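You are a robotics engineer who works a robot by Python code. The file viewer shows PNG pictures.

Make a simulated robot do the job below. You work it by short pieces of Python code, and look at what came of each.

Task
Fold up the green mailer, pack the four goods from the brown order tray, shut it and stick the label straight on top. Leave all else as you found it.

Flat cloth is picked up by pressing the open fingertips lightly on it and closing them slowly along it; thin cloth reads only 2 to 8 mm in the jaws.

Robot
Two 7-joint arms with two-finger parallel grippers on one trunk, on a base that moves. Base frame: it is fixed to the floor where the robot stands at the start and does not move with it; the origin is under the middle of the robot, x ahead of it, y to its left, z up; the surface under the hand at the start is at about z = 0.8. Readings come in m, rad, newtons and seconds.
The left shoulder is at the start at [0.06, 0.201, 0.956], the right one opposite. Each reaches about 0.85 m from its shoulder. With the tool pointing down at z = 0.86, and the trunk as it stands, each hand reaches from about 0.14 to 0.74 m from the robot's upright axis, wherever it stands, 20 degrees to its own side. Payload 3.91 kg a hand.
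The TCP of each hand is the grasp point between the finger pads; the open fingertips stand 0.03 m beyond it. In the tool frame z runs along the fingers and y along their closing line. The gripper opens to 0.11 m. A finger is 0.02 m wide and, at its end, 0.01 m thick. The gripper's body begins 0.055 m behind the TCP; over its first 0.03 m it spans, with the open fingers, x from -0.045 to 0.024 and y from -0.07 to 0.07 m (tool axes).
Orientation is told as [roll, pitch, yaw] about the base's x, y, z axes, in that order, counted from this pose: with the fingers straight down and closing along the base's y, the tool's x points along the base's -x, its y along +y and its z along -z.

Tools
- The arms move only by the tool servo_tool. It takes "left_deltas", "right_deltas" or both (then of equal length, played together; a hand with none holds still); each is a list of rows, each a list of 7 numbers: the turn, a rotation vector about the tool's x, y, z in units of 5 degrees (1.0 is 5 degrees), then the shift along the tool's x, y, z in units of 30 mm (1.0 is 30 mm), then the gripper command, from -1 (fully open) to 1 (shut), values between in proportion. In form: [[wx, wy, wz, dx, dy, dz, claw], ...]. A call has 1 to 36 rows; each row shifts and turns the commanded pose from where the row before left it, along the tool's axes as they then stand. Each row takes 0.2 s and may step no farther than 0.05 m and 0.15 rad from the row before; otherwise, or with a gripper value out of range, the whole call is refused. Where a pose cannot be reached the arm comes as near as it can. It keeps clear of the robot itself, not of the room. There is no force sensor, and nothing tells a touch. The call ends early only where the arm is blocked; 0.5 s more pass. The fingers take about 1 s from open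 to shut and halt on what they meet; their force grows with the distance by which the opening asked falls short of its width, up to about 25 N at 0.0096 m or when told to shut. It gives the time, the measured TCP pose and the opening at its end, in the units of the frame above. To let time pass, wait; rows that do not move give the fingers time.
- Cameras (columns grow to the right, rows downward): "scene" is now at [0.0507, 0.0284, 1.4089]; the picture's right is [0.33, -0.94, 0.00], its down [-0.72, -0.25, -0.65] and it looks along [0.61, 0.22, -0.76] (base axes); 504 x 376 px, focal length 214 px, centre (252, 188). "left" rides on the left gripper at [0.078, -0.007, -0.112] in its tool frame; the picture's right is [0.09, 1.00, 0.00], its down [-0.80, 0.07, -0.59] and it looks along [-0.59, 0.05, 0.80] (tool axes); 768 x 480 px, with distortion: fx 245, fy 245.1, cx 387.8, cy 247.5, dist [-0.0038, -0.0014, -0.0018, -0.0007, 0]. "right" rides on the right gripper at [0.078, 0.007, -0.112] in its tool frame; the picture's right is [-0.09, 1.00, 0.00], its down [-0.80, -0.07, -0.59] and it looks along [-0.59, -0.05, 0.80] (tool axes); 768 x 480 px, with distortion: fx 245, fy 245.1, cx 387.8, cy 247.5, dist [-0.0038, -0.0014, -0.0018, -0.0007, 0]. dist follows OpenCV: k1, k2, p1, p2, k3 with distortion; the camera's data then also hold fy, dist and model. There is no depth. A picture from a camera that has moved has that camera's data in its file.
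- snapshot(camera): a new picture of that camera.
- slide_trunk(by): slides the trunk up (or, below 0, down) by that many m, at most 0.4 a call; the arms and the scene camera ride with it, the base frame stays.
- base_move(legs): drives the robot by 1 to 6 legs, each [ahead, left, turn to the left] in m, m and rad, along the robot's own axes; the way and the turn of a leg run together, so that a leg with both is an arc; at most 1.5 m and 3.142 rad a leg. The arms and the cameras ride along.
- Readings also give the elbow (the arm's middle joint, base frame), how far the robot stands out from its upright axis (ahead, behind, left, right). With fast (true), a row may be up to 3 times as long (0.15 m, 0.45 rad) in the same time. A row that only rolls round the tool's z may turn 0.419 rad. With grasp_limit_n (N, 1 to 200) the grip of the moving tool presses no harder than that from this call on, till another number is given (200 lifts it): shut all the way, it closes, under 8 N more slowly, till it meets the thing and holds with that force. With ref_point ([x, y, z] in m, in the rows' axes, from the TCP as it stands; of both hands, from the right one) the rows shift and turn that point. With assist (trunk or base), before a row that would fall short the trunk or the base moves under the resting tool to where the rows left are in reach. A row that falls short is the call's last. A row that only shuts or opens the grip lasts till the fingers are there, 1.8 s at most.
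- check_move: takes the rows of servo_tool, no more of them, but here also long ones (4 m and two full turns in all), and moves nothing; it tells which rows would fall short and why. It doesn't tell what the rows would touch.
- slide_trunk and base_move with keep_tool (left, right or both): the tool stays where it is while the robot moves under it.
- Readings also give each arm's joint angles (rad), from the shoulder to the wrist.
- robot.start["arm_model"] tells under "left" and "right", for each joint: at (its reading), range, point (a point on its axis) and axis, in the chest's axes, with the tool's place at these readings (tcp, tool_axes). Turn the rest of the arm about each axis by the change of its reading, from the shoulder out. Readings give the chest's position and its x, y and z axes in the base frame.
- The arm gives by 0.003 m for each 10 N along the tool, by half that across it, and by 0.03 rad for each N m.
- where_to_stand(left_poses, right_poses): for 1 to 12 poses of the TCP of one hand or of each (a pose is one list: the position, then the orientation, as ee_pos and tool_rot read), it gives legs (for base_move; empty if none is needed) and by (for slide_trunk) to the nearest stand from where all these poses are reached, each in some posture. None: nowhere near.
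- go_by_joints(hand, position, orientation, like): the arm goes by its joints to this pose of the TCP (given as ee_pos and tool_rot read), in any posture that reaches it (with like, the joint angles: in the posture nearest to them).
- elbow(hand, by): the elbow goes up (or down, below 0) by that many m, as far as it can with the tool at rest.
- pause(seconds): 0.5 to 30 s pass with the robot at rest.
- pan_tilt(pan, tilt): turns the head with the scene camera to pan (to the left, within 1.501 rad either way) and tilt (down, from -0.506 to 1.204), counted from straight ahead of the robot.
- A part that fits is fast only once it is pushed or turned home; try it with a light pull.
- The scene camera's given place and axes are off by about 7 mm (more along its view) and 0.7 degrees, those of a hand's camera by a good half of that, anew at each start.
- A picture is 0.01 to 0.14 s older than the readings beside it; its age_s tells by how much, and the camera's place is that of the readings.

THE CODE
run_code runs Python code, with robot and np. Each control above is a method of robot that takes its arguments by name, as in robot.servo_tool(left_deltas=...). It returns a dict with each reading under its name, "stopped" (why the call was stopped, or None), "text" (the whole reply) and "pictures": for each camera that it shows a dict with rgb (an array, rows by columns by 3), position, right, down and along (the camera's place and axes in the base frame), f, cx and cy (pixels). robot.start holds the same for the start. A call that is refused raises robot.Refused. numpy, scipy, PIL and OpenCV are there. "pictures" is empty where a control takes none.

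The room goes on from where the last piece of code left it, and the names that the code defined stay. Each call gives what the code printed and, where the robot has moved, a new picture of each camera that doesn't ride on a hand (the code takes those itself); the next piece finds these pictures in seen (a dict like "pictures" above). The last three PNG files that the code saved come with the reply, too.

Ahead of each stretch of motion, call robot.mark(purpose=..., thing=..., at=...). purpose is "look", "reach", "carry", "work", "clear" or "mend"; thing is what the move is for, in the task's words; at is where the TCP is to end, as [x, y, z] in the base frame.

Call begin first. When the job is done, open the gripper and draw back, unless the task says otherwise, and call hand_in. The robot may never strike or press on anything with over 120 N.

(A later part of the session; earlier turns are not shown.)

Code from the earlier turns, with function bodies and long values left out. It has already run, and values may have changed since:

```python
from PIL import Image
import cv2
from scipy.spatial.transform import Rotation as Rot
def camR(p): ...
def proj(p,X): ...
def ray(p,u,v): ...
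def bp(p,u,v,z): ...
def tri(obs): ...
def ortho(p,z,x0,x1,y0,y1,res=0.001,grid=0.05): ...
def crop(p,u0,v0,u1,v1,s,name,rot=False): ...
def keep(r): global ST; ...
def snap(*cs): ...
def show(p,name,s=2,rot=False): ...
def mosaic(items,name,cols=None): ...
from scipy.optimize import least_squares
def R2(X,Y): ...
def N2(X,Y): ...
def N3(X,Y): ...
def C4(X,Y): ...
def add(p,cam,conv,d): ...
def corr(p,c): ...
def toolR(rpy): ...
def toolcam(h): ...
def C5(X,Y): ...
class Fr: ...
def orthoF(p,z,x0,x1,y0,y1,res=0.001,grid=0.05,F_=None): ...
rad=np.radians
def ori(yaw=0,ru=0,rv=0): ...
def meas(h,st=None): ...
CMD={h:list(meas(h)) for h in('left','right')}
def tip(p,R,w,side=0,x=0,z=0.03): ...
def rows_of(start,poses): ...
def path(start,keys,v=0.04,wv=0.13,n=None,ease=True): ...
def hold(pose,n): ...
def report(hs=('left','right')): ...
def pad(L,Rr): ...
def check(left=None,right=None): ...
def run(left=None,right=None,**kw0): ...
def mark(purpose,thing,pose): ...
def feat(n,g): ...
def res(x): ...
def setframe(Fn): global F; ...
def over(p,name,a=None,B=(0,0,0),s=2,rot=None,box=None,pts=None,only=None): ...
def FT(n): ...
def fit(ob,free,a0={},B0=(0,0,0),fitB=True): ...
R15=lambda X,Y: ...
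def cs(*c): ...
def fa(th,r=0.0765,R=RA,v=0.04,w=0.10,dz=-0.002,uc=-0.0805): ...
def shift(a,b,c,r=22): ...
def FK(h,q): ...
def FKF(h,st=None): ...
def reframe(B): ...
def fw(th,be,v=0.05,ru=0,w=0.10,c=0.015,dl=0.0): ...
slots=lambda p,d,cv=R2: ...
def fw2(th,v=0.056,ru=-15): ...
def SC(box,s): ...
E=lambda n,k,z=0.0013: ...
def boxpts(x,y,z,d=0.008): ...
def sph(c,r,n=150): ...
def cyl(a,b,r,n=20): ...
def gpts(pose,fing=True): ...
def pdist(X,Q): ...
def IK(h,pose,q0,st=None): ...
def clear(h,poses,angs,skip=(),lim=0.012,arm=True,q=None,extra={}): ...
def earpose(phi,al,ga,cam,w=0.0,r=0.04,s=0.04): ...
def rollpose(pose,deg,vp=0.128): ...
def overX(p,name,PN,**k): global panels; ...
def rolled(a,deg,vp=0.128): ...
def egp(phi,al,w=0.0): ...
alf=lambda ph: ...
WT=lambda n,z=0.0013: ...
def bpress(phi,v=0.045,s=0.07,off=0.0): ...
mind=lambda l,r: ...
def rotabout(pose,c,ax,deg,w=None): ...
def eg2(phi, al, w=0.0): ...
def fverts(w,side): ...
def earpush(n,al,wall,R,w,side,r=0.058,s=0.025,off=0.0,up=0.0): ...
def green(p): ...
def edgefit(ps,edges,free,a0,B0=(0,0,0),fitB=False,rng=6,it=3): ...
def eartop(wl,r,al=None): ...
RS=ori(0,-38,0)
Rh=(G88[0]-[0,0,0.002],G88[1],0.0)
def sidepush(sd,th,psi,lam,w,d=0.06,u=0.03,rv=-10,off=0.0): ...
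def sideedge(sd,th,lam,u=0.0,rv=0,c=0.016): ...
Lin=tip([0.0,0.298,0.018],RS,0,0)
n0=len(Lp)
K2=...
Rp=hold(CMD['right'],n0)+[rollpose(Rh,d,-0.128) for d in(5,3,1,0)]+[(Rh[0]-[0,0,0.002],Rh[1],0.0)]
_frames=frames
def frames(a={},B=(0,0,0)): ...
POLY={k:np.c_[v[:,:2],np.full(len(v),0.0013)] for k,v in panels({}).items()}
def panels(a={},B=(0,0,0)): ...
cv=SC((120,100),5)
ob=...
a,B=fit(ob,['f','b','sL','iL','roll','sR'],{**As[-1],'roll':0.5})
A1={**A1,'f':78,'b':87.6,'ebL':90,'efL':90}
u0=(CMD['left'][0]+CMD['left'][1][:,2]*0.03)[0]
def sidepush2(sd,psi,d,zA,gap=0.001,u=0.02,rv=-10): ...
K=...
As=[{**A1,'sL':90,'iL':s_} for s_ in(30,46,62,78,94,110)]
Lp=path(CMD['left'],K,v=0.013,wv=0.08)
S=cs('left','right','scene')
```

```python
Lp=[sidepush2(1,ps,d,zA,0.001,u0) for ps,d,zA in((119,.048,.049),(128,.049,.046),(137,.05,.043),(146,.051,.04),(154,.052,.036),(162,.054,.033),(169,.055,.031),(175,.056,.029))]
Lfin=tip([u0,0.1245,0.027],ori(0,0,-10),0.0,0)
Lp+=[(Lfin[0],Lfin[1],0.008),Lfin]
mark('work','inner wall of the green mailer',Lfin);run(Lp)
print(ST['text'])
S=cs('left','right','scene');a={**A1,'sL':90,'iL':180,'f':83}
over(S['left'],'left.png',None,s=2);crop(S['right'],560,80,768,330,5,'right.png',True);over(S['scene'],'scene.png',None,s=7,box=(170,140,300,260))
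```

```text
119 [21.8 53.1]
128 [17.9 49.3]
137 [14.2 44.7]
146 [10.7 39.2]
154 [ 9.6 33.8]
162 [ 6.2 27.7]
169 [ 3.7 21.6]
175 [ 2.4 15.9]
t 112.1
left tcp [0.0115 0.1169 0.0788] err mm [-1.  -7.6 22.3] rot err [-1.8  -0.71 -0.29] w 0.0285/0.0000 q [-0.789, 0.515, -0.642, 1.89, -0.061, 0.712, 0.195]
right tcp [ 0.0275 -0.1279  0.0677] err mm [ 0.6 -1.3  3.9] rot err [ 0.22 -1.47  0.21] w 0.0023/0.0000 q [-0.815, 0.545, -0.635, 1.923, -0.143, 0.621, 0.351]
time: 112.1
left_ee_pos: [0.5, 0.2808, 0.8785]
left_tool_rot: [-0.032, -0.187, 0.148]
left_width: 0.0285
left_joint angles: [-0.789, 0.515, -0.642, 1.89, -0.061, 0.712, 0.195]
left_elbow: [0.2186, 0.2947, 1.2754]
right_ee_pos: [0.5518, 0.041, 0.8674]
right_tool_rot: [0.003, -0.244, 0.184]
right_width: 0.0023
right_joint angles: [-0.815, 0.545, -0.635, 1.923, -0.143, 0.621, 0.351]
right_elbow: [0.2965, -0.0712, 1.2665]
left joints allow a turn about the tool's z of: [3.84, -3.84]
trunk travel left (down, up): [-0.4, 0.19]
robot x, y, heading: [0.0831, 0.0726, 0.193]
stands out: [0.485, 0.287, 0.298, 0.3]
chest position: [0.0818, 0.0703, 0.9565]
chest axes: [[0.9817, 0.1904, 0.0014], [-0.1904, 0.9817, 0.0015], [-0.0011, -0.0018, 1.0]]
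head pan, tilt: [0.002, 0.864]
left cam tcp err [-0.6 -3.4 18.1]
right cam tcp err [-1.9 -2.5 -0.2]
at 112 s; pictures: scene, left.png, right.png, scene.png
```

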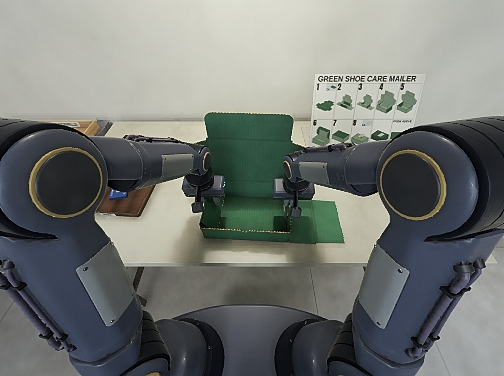

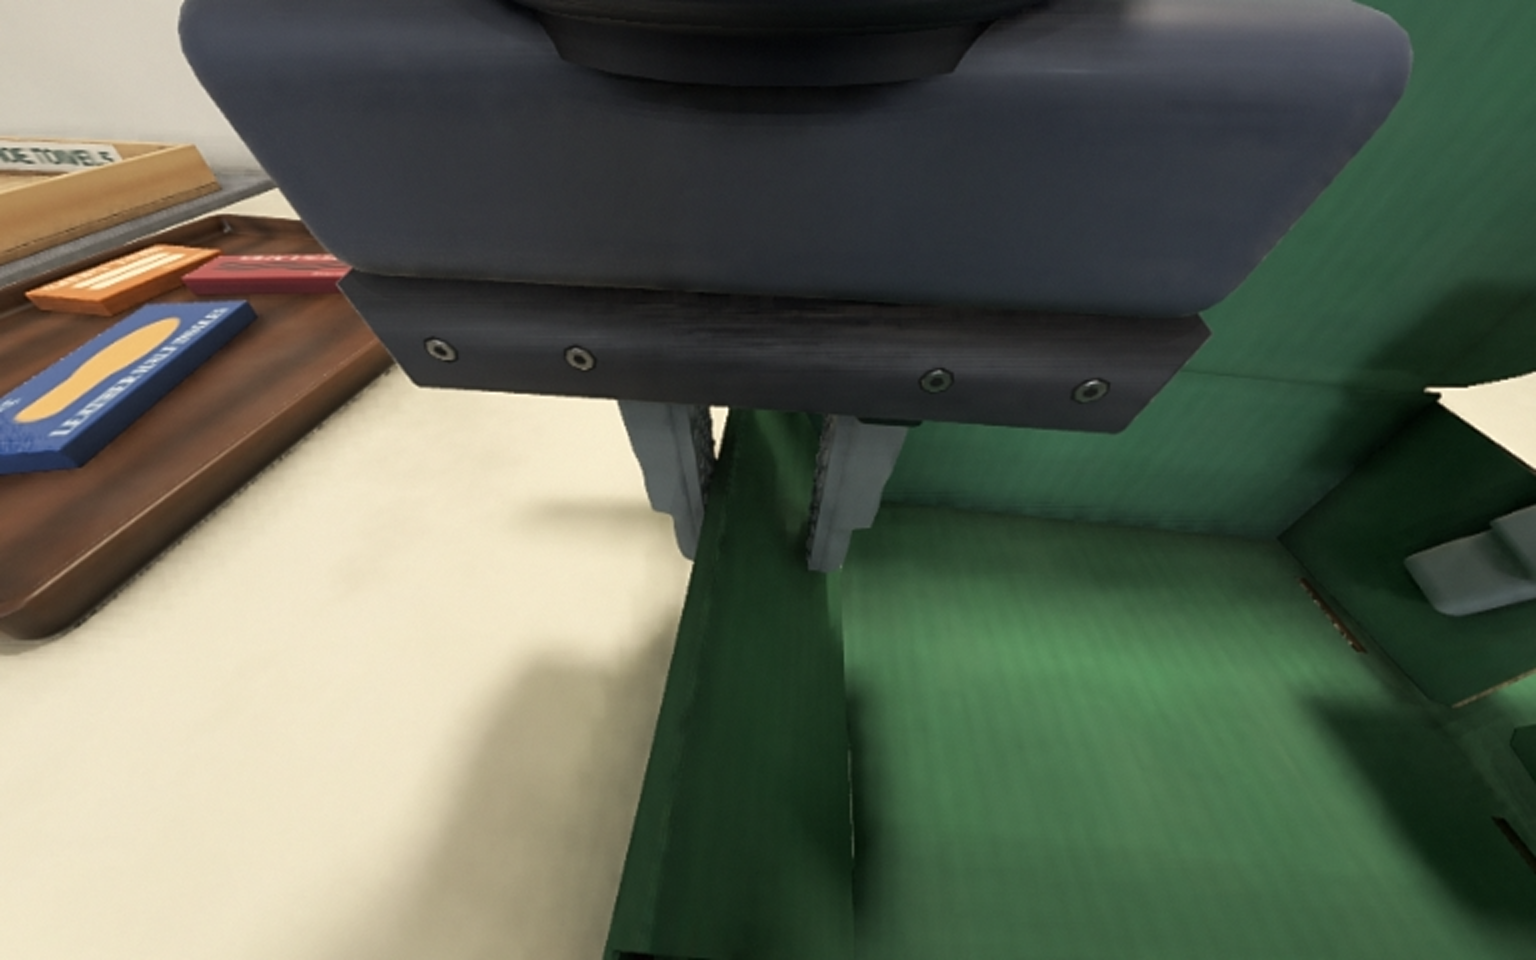

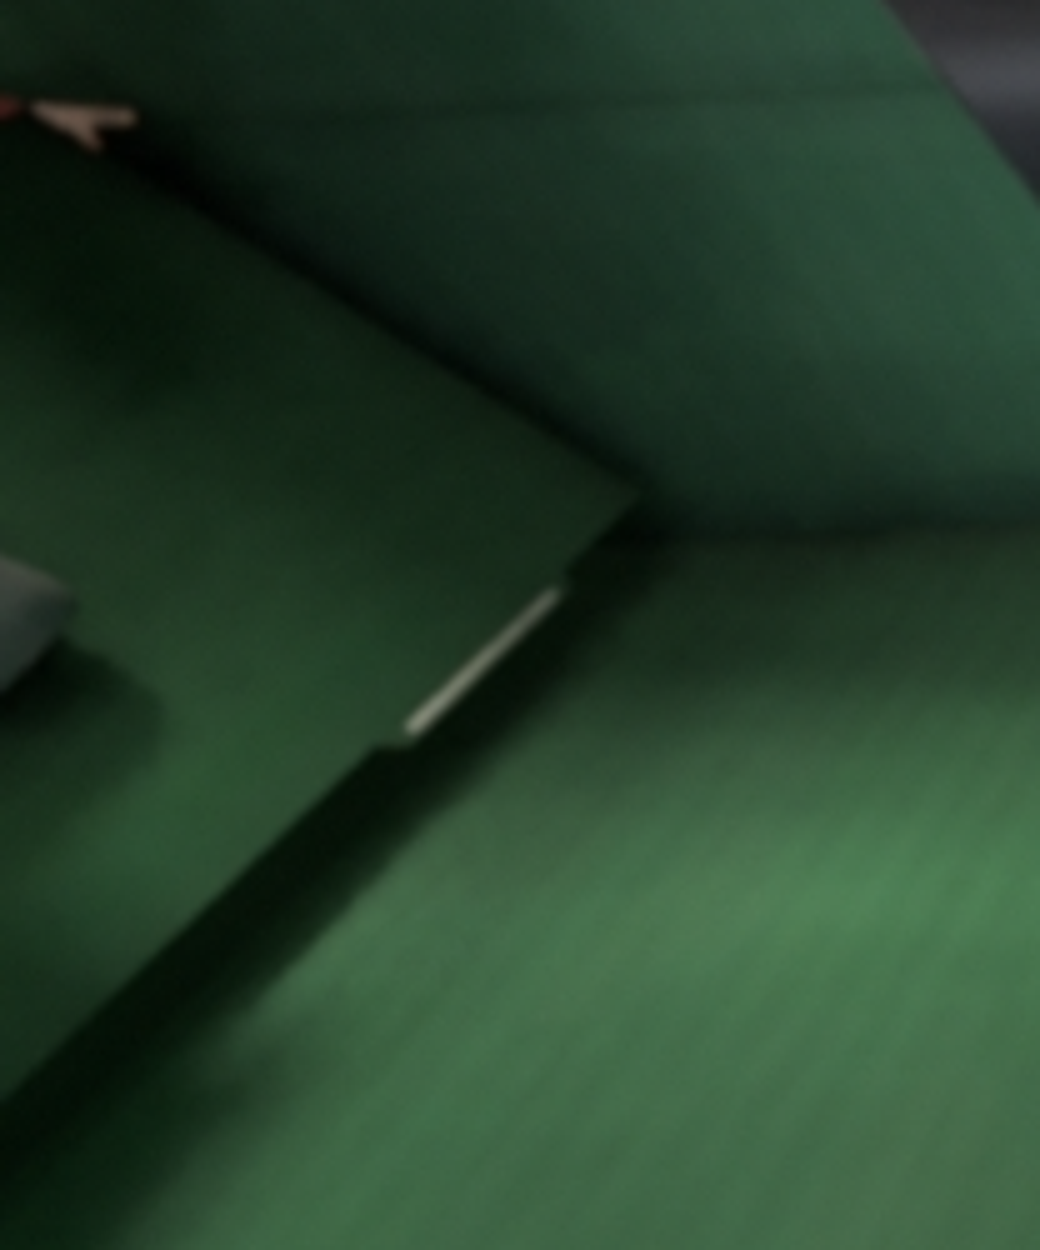

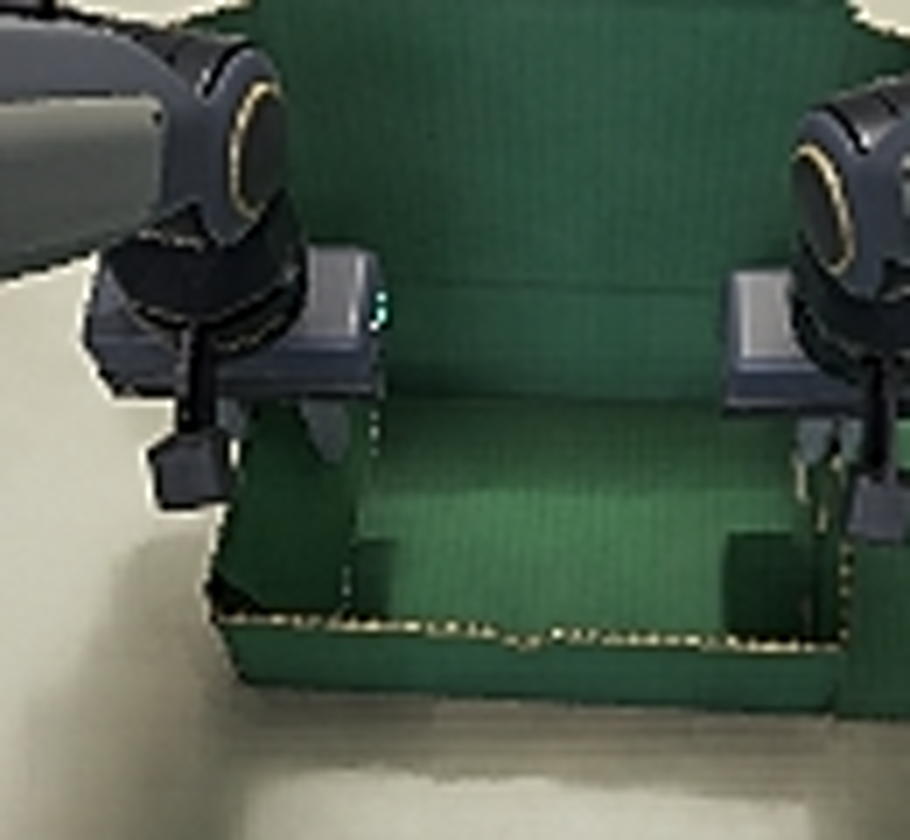

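```python
def bright(p,box,s,name,rot=True,g=0.5):
    u0,v0,u1,v1=box;x=p['rgb'][v0:v1,u0:u1].astype(np.float32)/255;x=(np.clip(x/np.percentile(x,97),0,1)**g*255).astype(np.uint8)
    im=Image.fromarray(cv2.resize(x,None,fx=s,fy=s,interpolation=cv2.INTER_CUBIC));(im.rotate(180) if rot else im).save(name)
Sj=S
c=CMD['left'];Lp=[(c[0]+[0,-0.003,0.009],c[1],0.018),(c[0]+[0,-0.005,0.017],c[1],0.025)]
mark('mend','inner wall of the green mailer',Lp[-1]);run(Lp)
S=cs('left','right','scene')
bright(Sj['left'],(300,0,500,290),4,'a.png');bright(S['left'],(300,0,500,290),4,'b.png');bright(S['scene'],(190,185,240,250),14,'c.png',False,0.6)
```

```text
t 113.5
left tcp [0.0129 0.1201 0.075 ] err mm [0.4 0.6 1.5] rot err [-0.28 -0.37  0.04] w 0.0285/0.0250 q [-0.812, 0.527, -0.658, 1.894, -0.08, 0.712, 0.222]
right tcp [ 0.0273 -0.1262  0.0666] err mm [0.5 0.4 2.8] rot err [ 0.25 -0.67  0.39] w 0.0023/0.0000 q [-0.815, 0.539, -0.632, 1.92, -0.14, 0.637, 0.347]
left cam tcp err [ 0.5 -0.1 -1.2]
right cam tcp err [-2.   1.3  0.8]
at 114 s; pictures: scene, a.png, b.png, c.png
```

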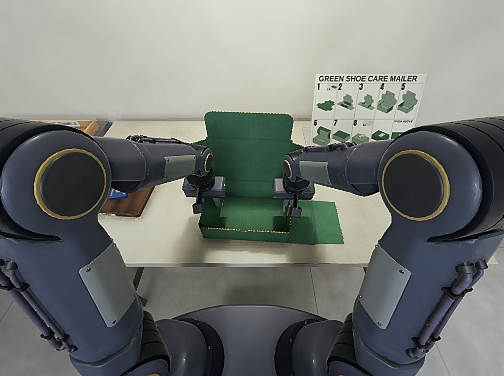

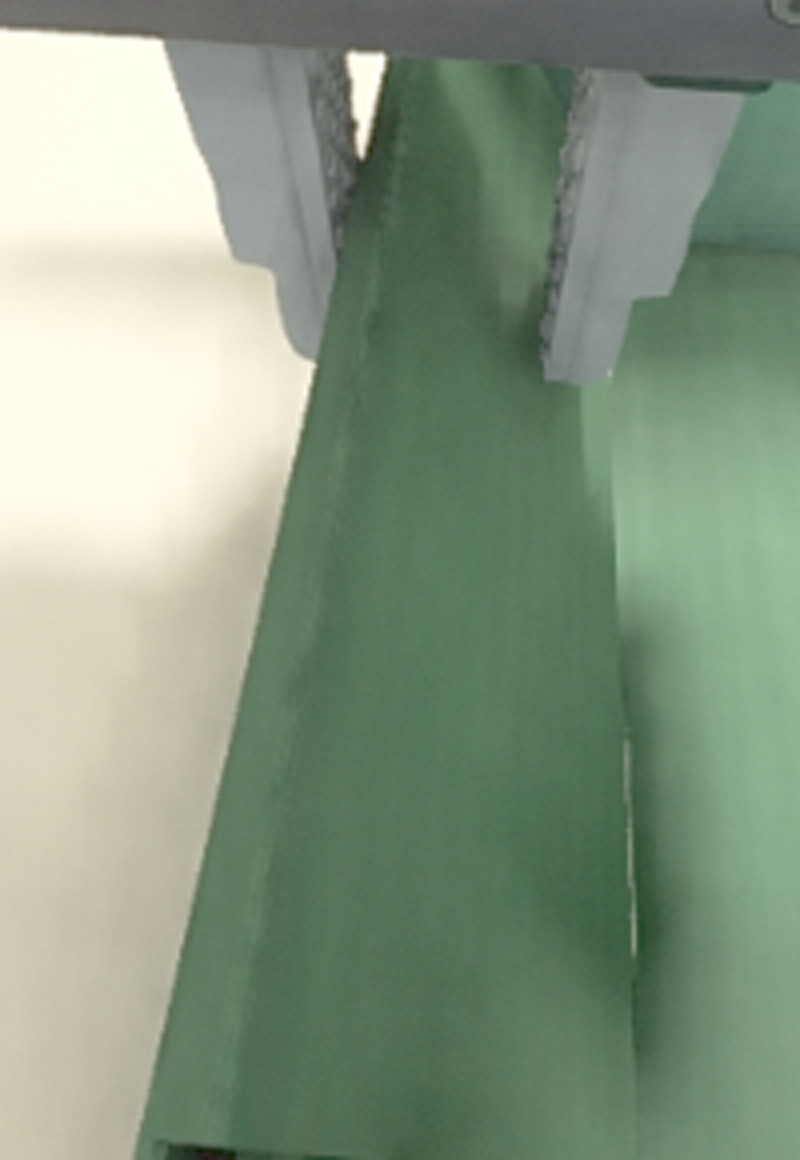

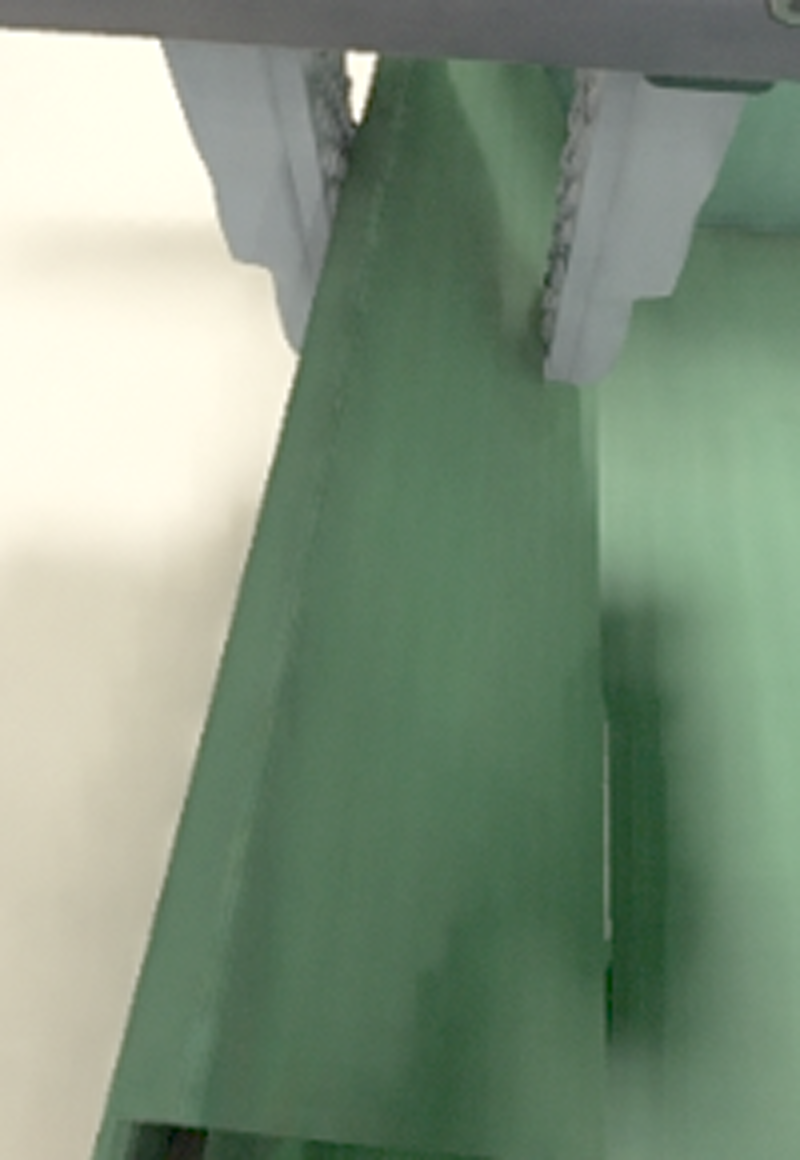

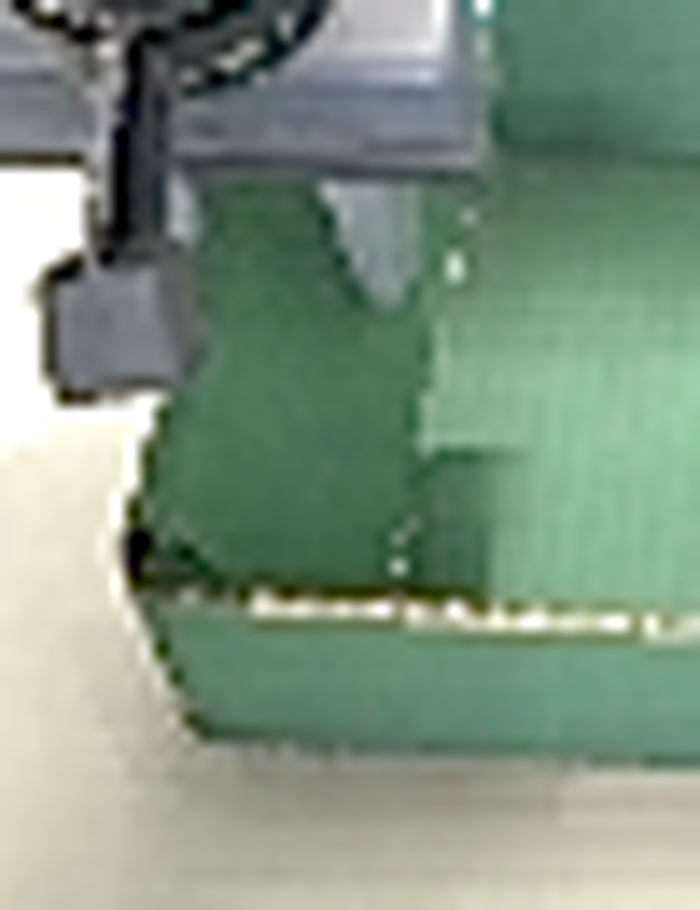

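```python
_frames2=frames
def frames(a={},B=(0,0,0)):
    o=_frames2(a,B)
    def H(y,s,t):
        T=np.eye(4);R=Rot.from_rotvec(np.array([s,0,0.])*rad(t)).as_matrix();p=np.array([0,y,0.0013]);T[:3,:3]=R;T[:3,3]=p-R@p;return T
    for n,s in(('L',1),('R',-1)):
        ps=a.get('i'+n,0);p1=a.get('p'+n,ps/2)
        o['p'+n]=o['s'+n]@H(s*.2115,s,p1);o['i'+n]=o['p'+n]@H(s*.2185,s,ps-p1)
    return o
for n,s_ in(('L',1),('R',-1)):POLY['p'+n]=np.array([[-.0805,s_*.2115,.0013],[-.0805,s_*.2185,.0013],[.0805,s_*.2185,.0013],[.0805,s_*.2115,.0013]])
def RC(box,s): return lambda X,Y:(box[2]-X/s-.5,box[3]-Y/s-.5)
bright(S['right'],(560,80,768,330),5,'right.png')
a={**A1,'sL':90,'iL':152,'f':78}
def overB(p,name,a,B=(0,0,0),g=0.55,**k):
    q=dict(p);x=p['rgb'].astype(np.float32)/255;q['rgb']=(np.clip(x*1.8,0,1)**g*255).astype(np.uint8);over(q,name,a,B,**k)
overB(S['left'],'left.png',a,s=4,box=(300,0,500,290),only=['sL','iL','pL','efL','base'])
overB(S['right'],'right.png',a,s=5,box=(560,80,768,330),only=['sL','iL','pL','b','base'])
over(S['scene'],'scene.png',a,s=9,box=(185,180,310,250),only=['sL','iL','pL','f','base'])
```

```text
at 114 s; pictures: left.png, right.png, scene.png
```

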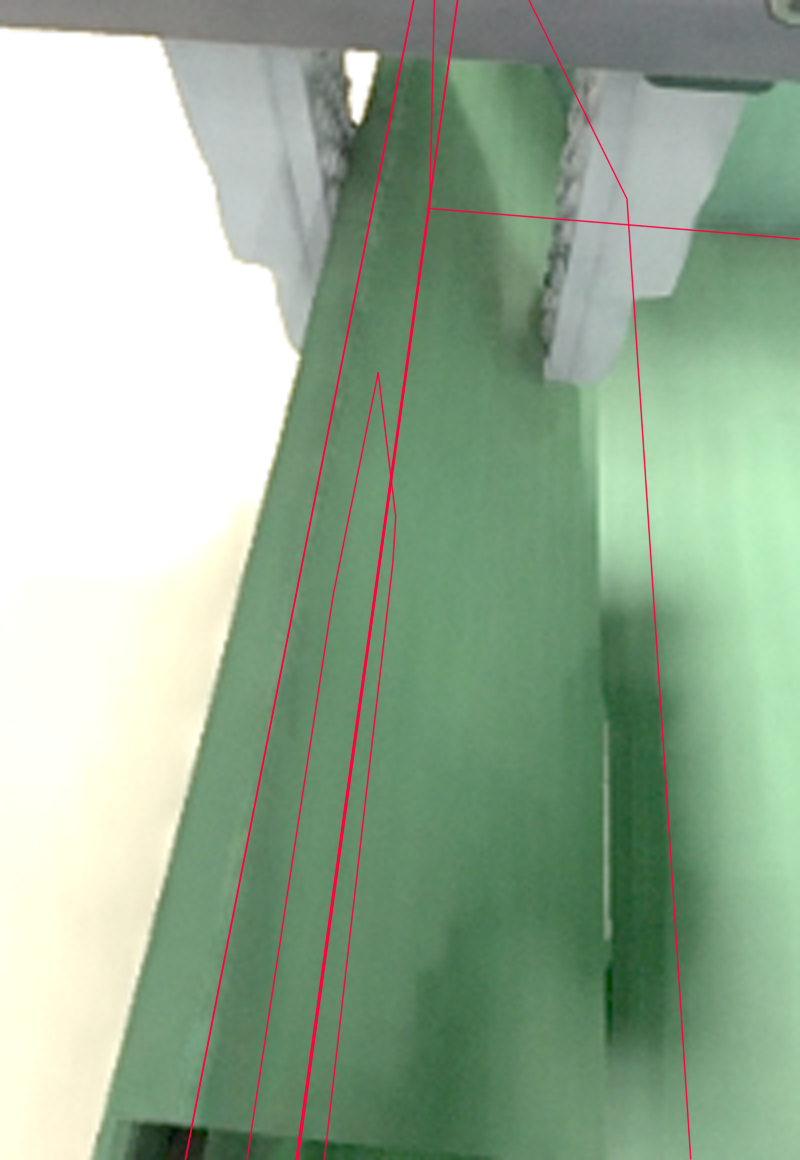

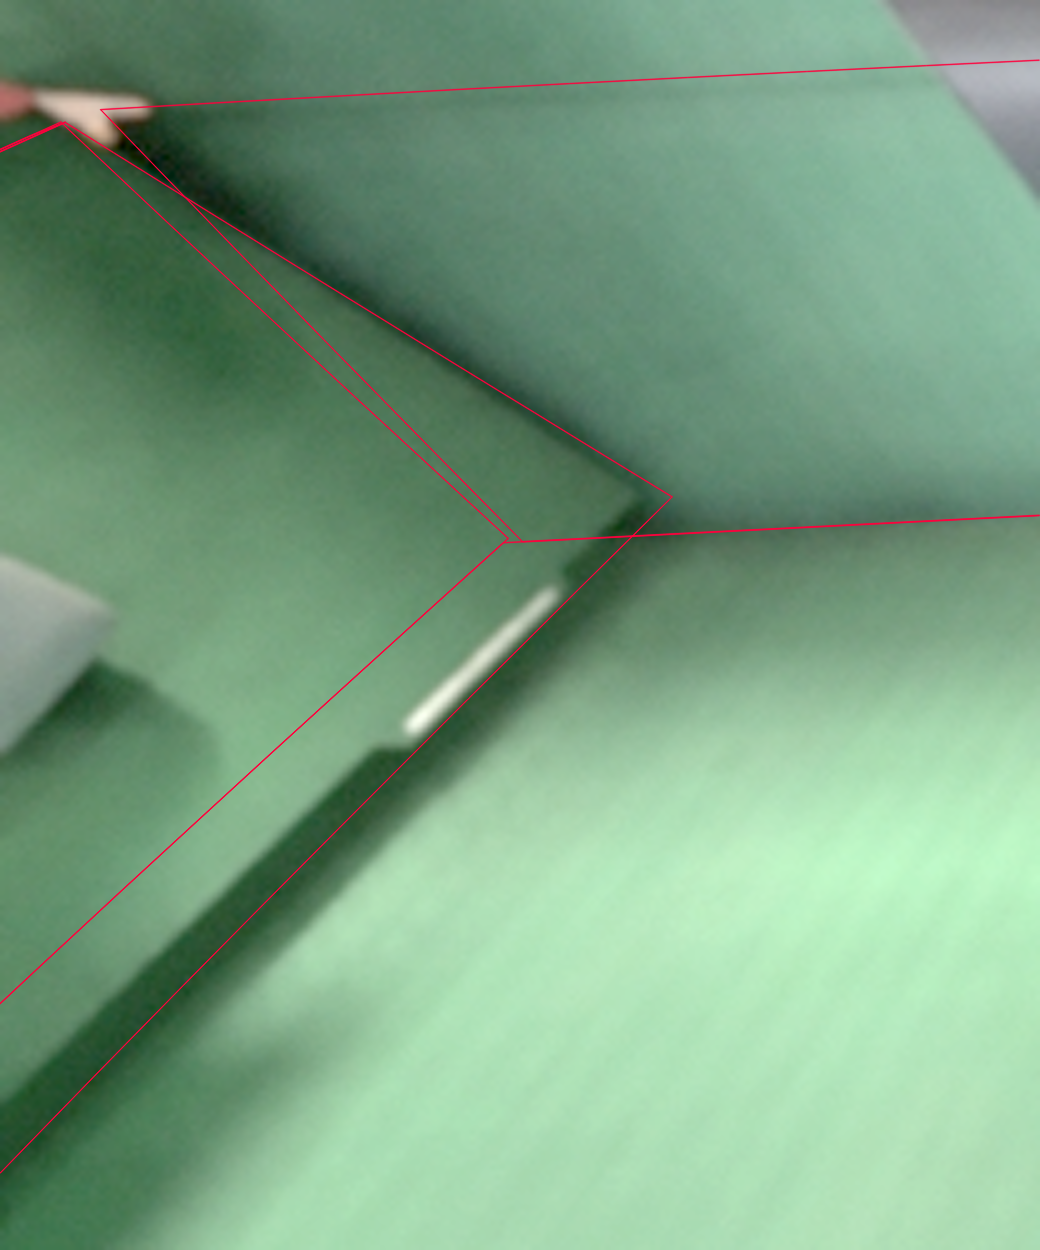

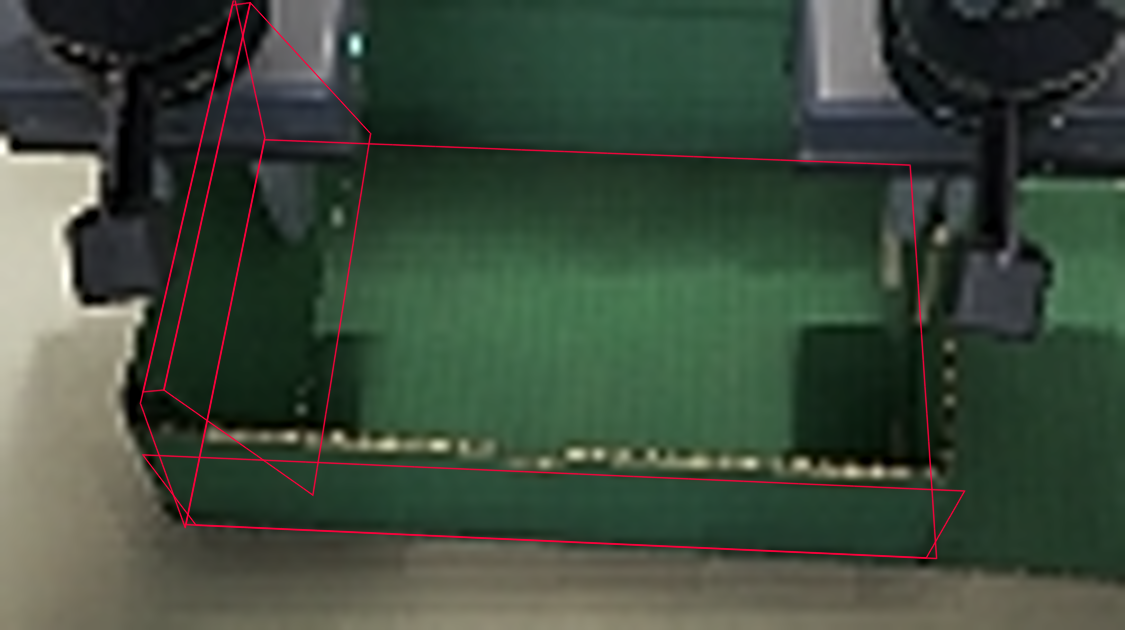

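```python
cr=RC((560,80,768,330),5);cl=RC((300,0,500,290),4);cv=SC((185,180),9)
ob=[(S['right'],('iL',[.0776,.2988,0.0]),cr(643,494)),(S['right'],('iL',[.0585,.3003,0]),cr(555,592)),(S['right'],('iL',[.031,.3003,0]),cr(410,730)),
 (S['left'],('iL',[-.031,.3003,0]),cl(605,720)),(S['left'],('iL',[-.0585,.3003,0]),cl(607,940)),(S['left'],('pL',[-.0805,.2115,0]),cl(115,1120)),(S['left'],('pL',[-.0805,.2185,0]),cl(207,1128)),
 (S['scene'],('f',[-.156,0,.0013]),cv(528,463)),(S['scene'],('f',[-.166,-.1245,.0013]),cv(945,474))]
show(S['left'],'left.png',2,True);show(S['right'],'right.png',2,True)
ob+=[(S['right'],('iR',[.0776,-.2988,.003]),R15(851,366))][:0]
for fr in(['f','sL','iL','pL'],['f','iL','pL']):
    a,B=fit(ob,fr,{**A1,'sL':90,'iL':155,'pL':90,'f':83})
    T=frames(a,B);print('tab tip',(T['iL']@[0.045,0.302,0.0028,1])[:3].round(4),'C2',(T['iL']@[0,0.2185,0.0013,1])[:3].round(4))
```

```text
{'f': 79.4, 'sL': 91.9, 'iL': 154.6, 'pL': 65.3} B [0.0036 0.0071 0.0585] res [ 1.   0.7 -1.2  2.5 -0.8  1.4  1.4  1.4  0.4 -2.8  0.7  0.3 -0.9 -0.5  0.3  0.2 -0.5 -0.2]
tab tip [0.0485 0.094  0.0103] C2 [0.0034 0.1258 0.0875]
{'f': 79.4, 'iL': 156.5, 'pL': 68.0} B [0.0036 0.0044 0.0671] res [ 1.   0.6 -1.2  2.5 -0.8  1.4  1.4  1.4  0.4 -2.8  0.9  0.3 -0.9 -0.5  1.3  0.2  0.5 -0.2]
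tab tip [0.0485 0.094  0.0102] C2 [0.0034 0.1259 0.0874]
at 114 s; pictures: left.png, right.png
```

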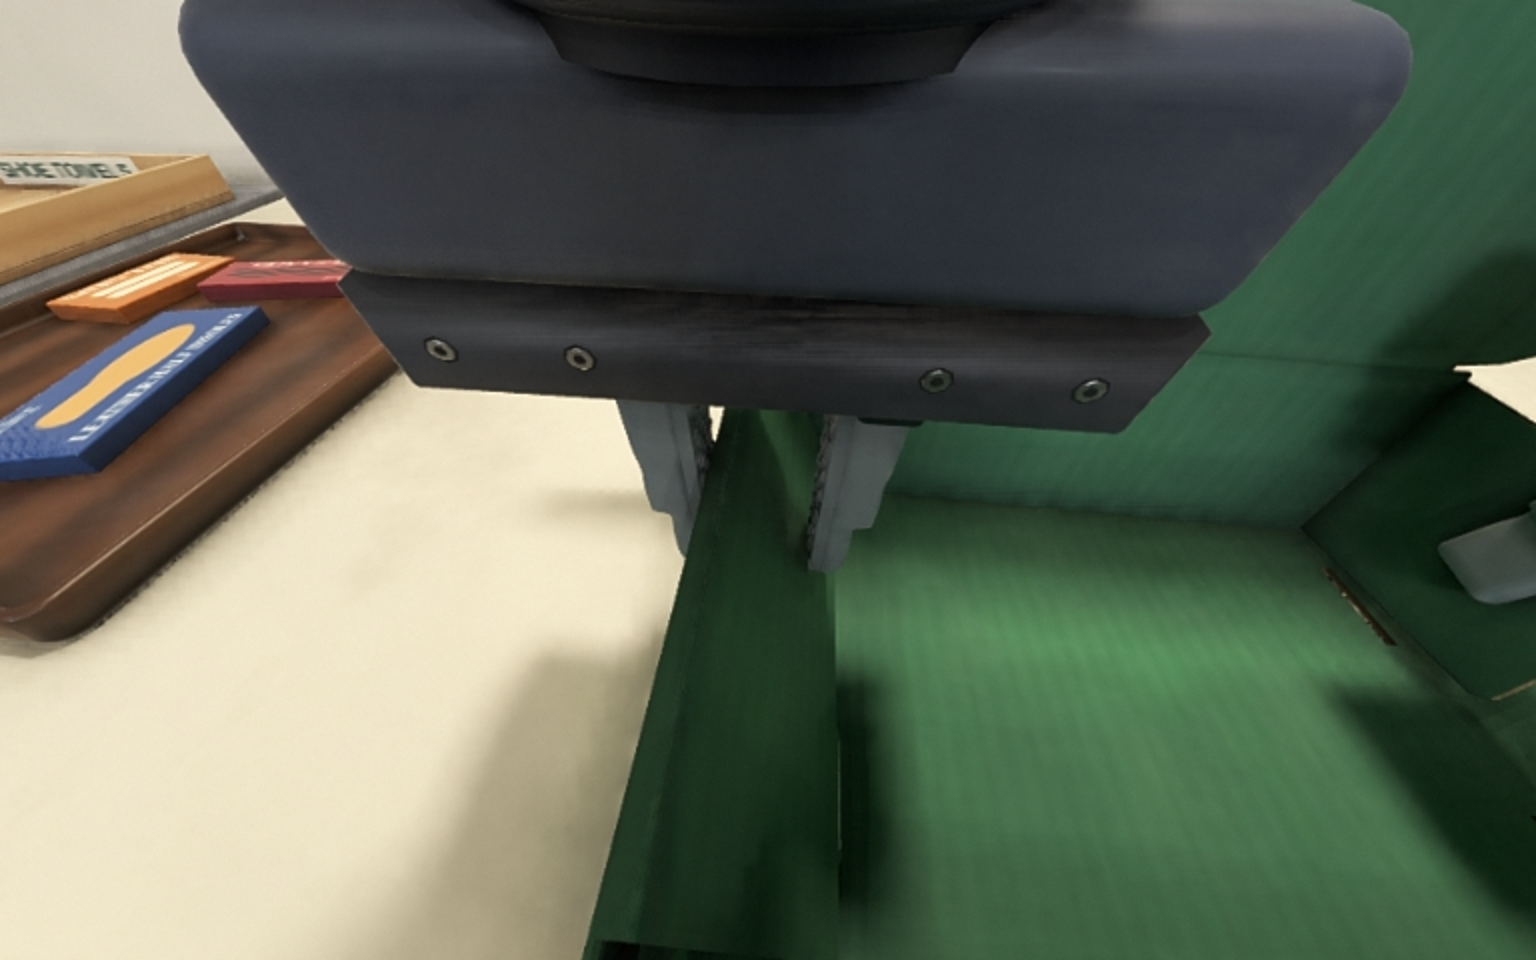

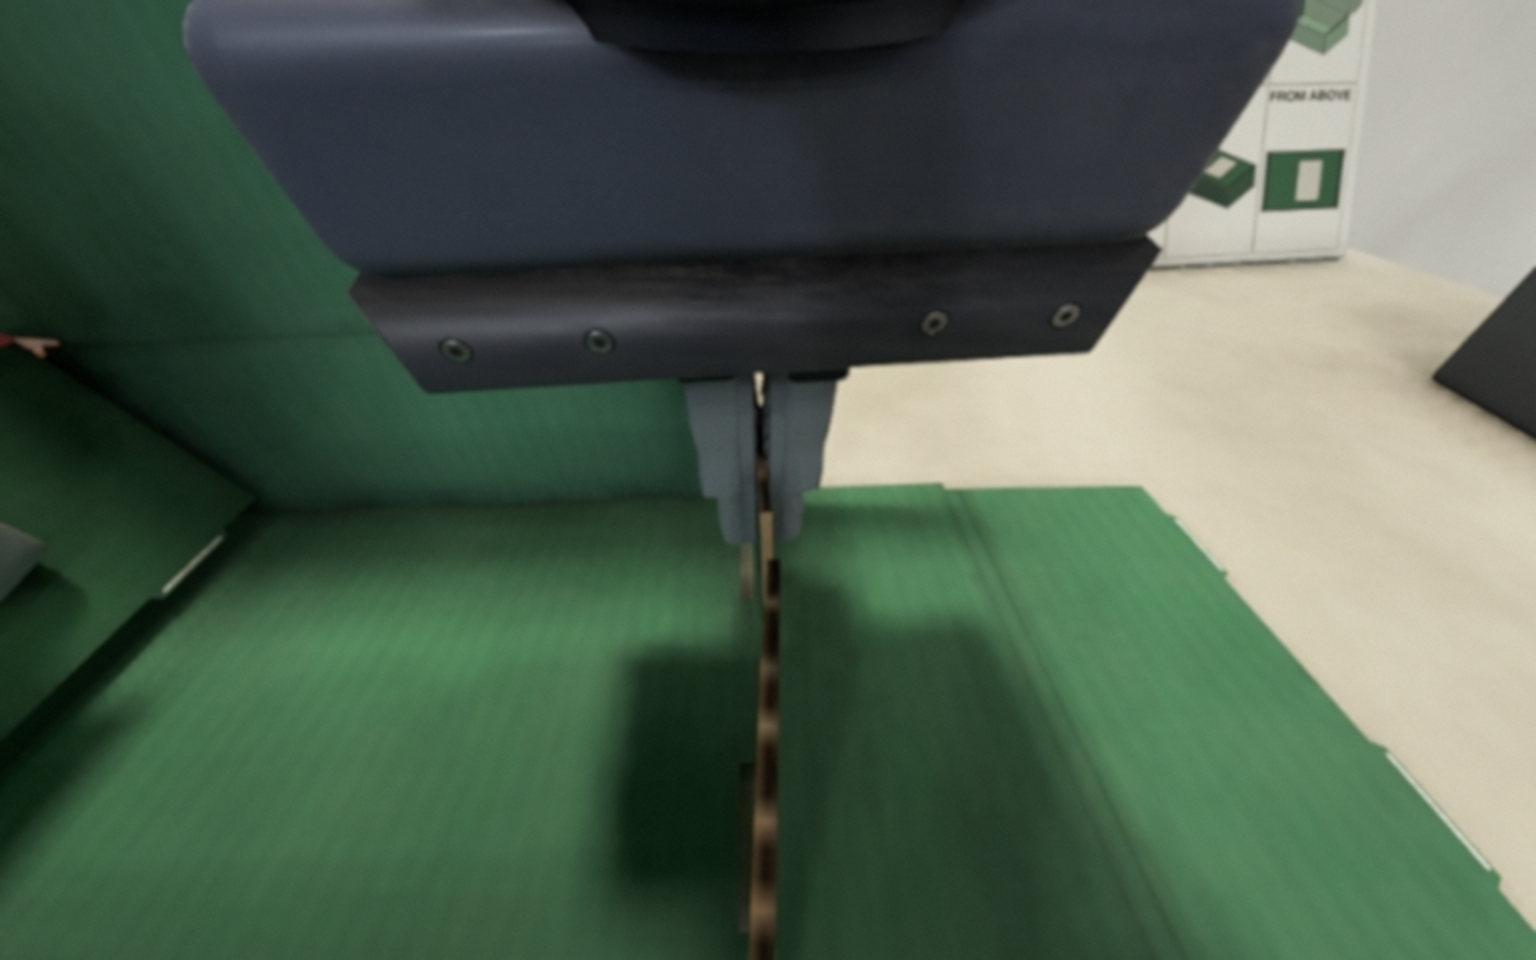

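```python
ob2=ob+[(S['right'],('iR',[.0776,-.2988,.003]),R2(1141,487)),(S['right'],('sR',[.0846,-.2115,.003]),R2(942,485)),(S['left'],('base',[.082,-.123,.003]),R2(1304,527)),(S['left'],('lid',[.169,-.117,.003]),R2(1456,367)),
  (S['left'],'sRB1',R2(1326,570)),(S['left'],'sRB0',R2(1393,644)),(S['right'],('lid',[.169,.117,.003]),cr(152,108))]
for fr in(['f','b','sL','iL','pL'],['f','b','sL','iL','pL','roll']):
    a,B=fit(ob2,fr,{**A1,'sL':90,'iL':155,'pL':90,'f':83})
    T=frames(a,B);Ti=np.linalg.inv(T['base']);print('tab tip',(Ti@T['iL']@[0.045,0.302,0.0028,1])[:3].round(4),'C2',(Ti@T['iL']@[0,0.2185,0.0013,1])[:3].round(4))
overB(S['left'],'left.png',a,B,s=4,box=(300,0,500,290),only=['sL','iL','pL','efL','base','f'])
overB(S['right'],'right.png',a,B,s=5,box=(560,80,768,330),only=['sL','iL','pL','b','base'])
over(S['scene'],'scene.png',a,B,s=7,box=(185,100,350,250))
```

```text
{'f': 81.8, 'b': 86.8, 'sL': 91.3, 'iL': 155.9, 'pL': 57.6} B [ 0.0013  0.0043 -0.9895] res [-0.3  0.7 -2.1  2.4 -0.9  1.2  1.3  0.5  1.2 -4.1 -0.5  0.6  0.5 -0.4  0.7 -0.1 -0.1  0.1 -1.3  1.7 -0.5  2.6  3.2 -2.  -0.7  1.  -0.7  0.7 -0.7 -1.1  1.5  4. ]
tab tip [0.045  0.0892 0.0108] C2 [-0.      0.1201  0.0884]
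{'f': 81.8, 'b': 86.9, 'sL': 91.4, 'iL': 155.8, 'pL': 55.4, 'roll': -0.1} B [ 0.0013  0.0043 -0.9897] res [-0.5  0.4 -2.3  2.2 -1.2  0.9  1.4  0.3  1.4 -4.2 -0.8  0.5  1.1 -0.3  0.7 -0.  -0.2  0.1 -1.5  2.  -0.5  2.8  3.3 -2.  -0.5  0.9 -0.7  0.7 -0.7 -1.1  1.3  3.1]
tab tip [0.045  0.0892 0.011 ] C2 [0.     0.1201 0.0886]
at 114 s; pictures: left.png, right.png, scene.png
```

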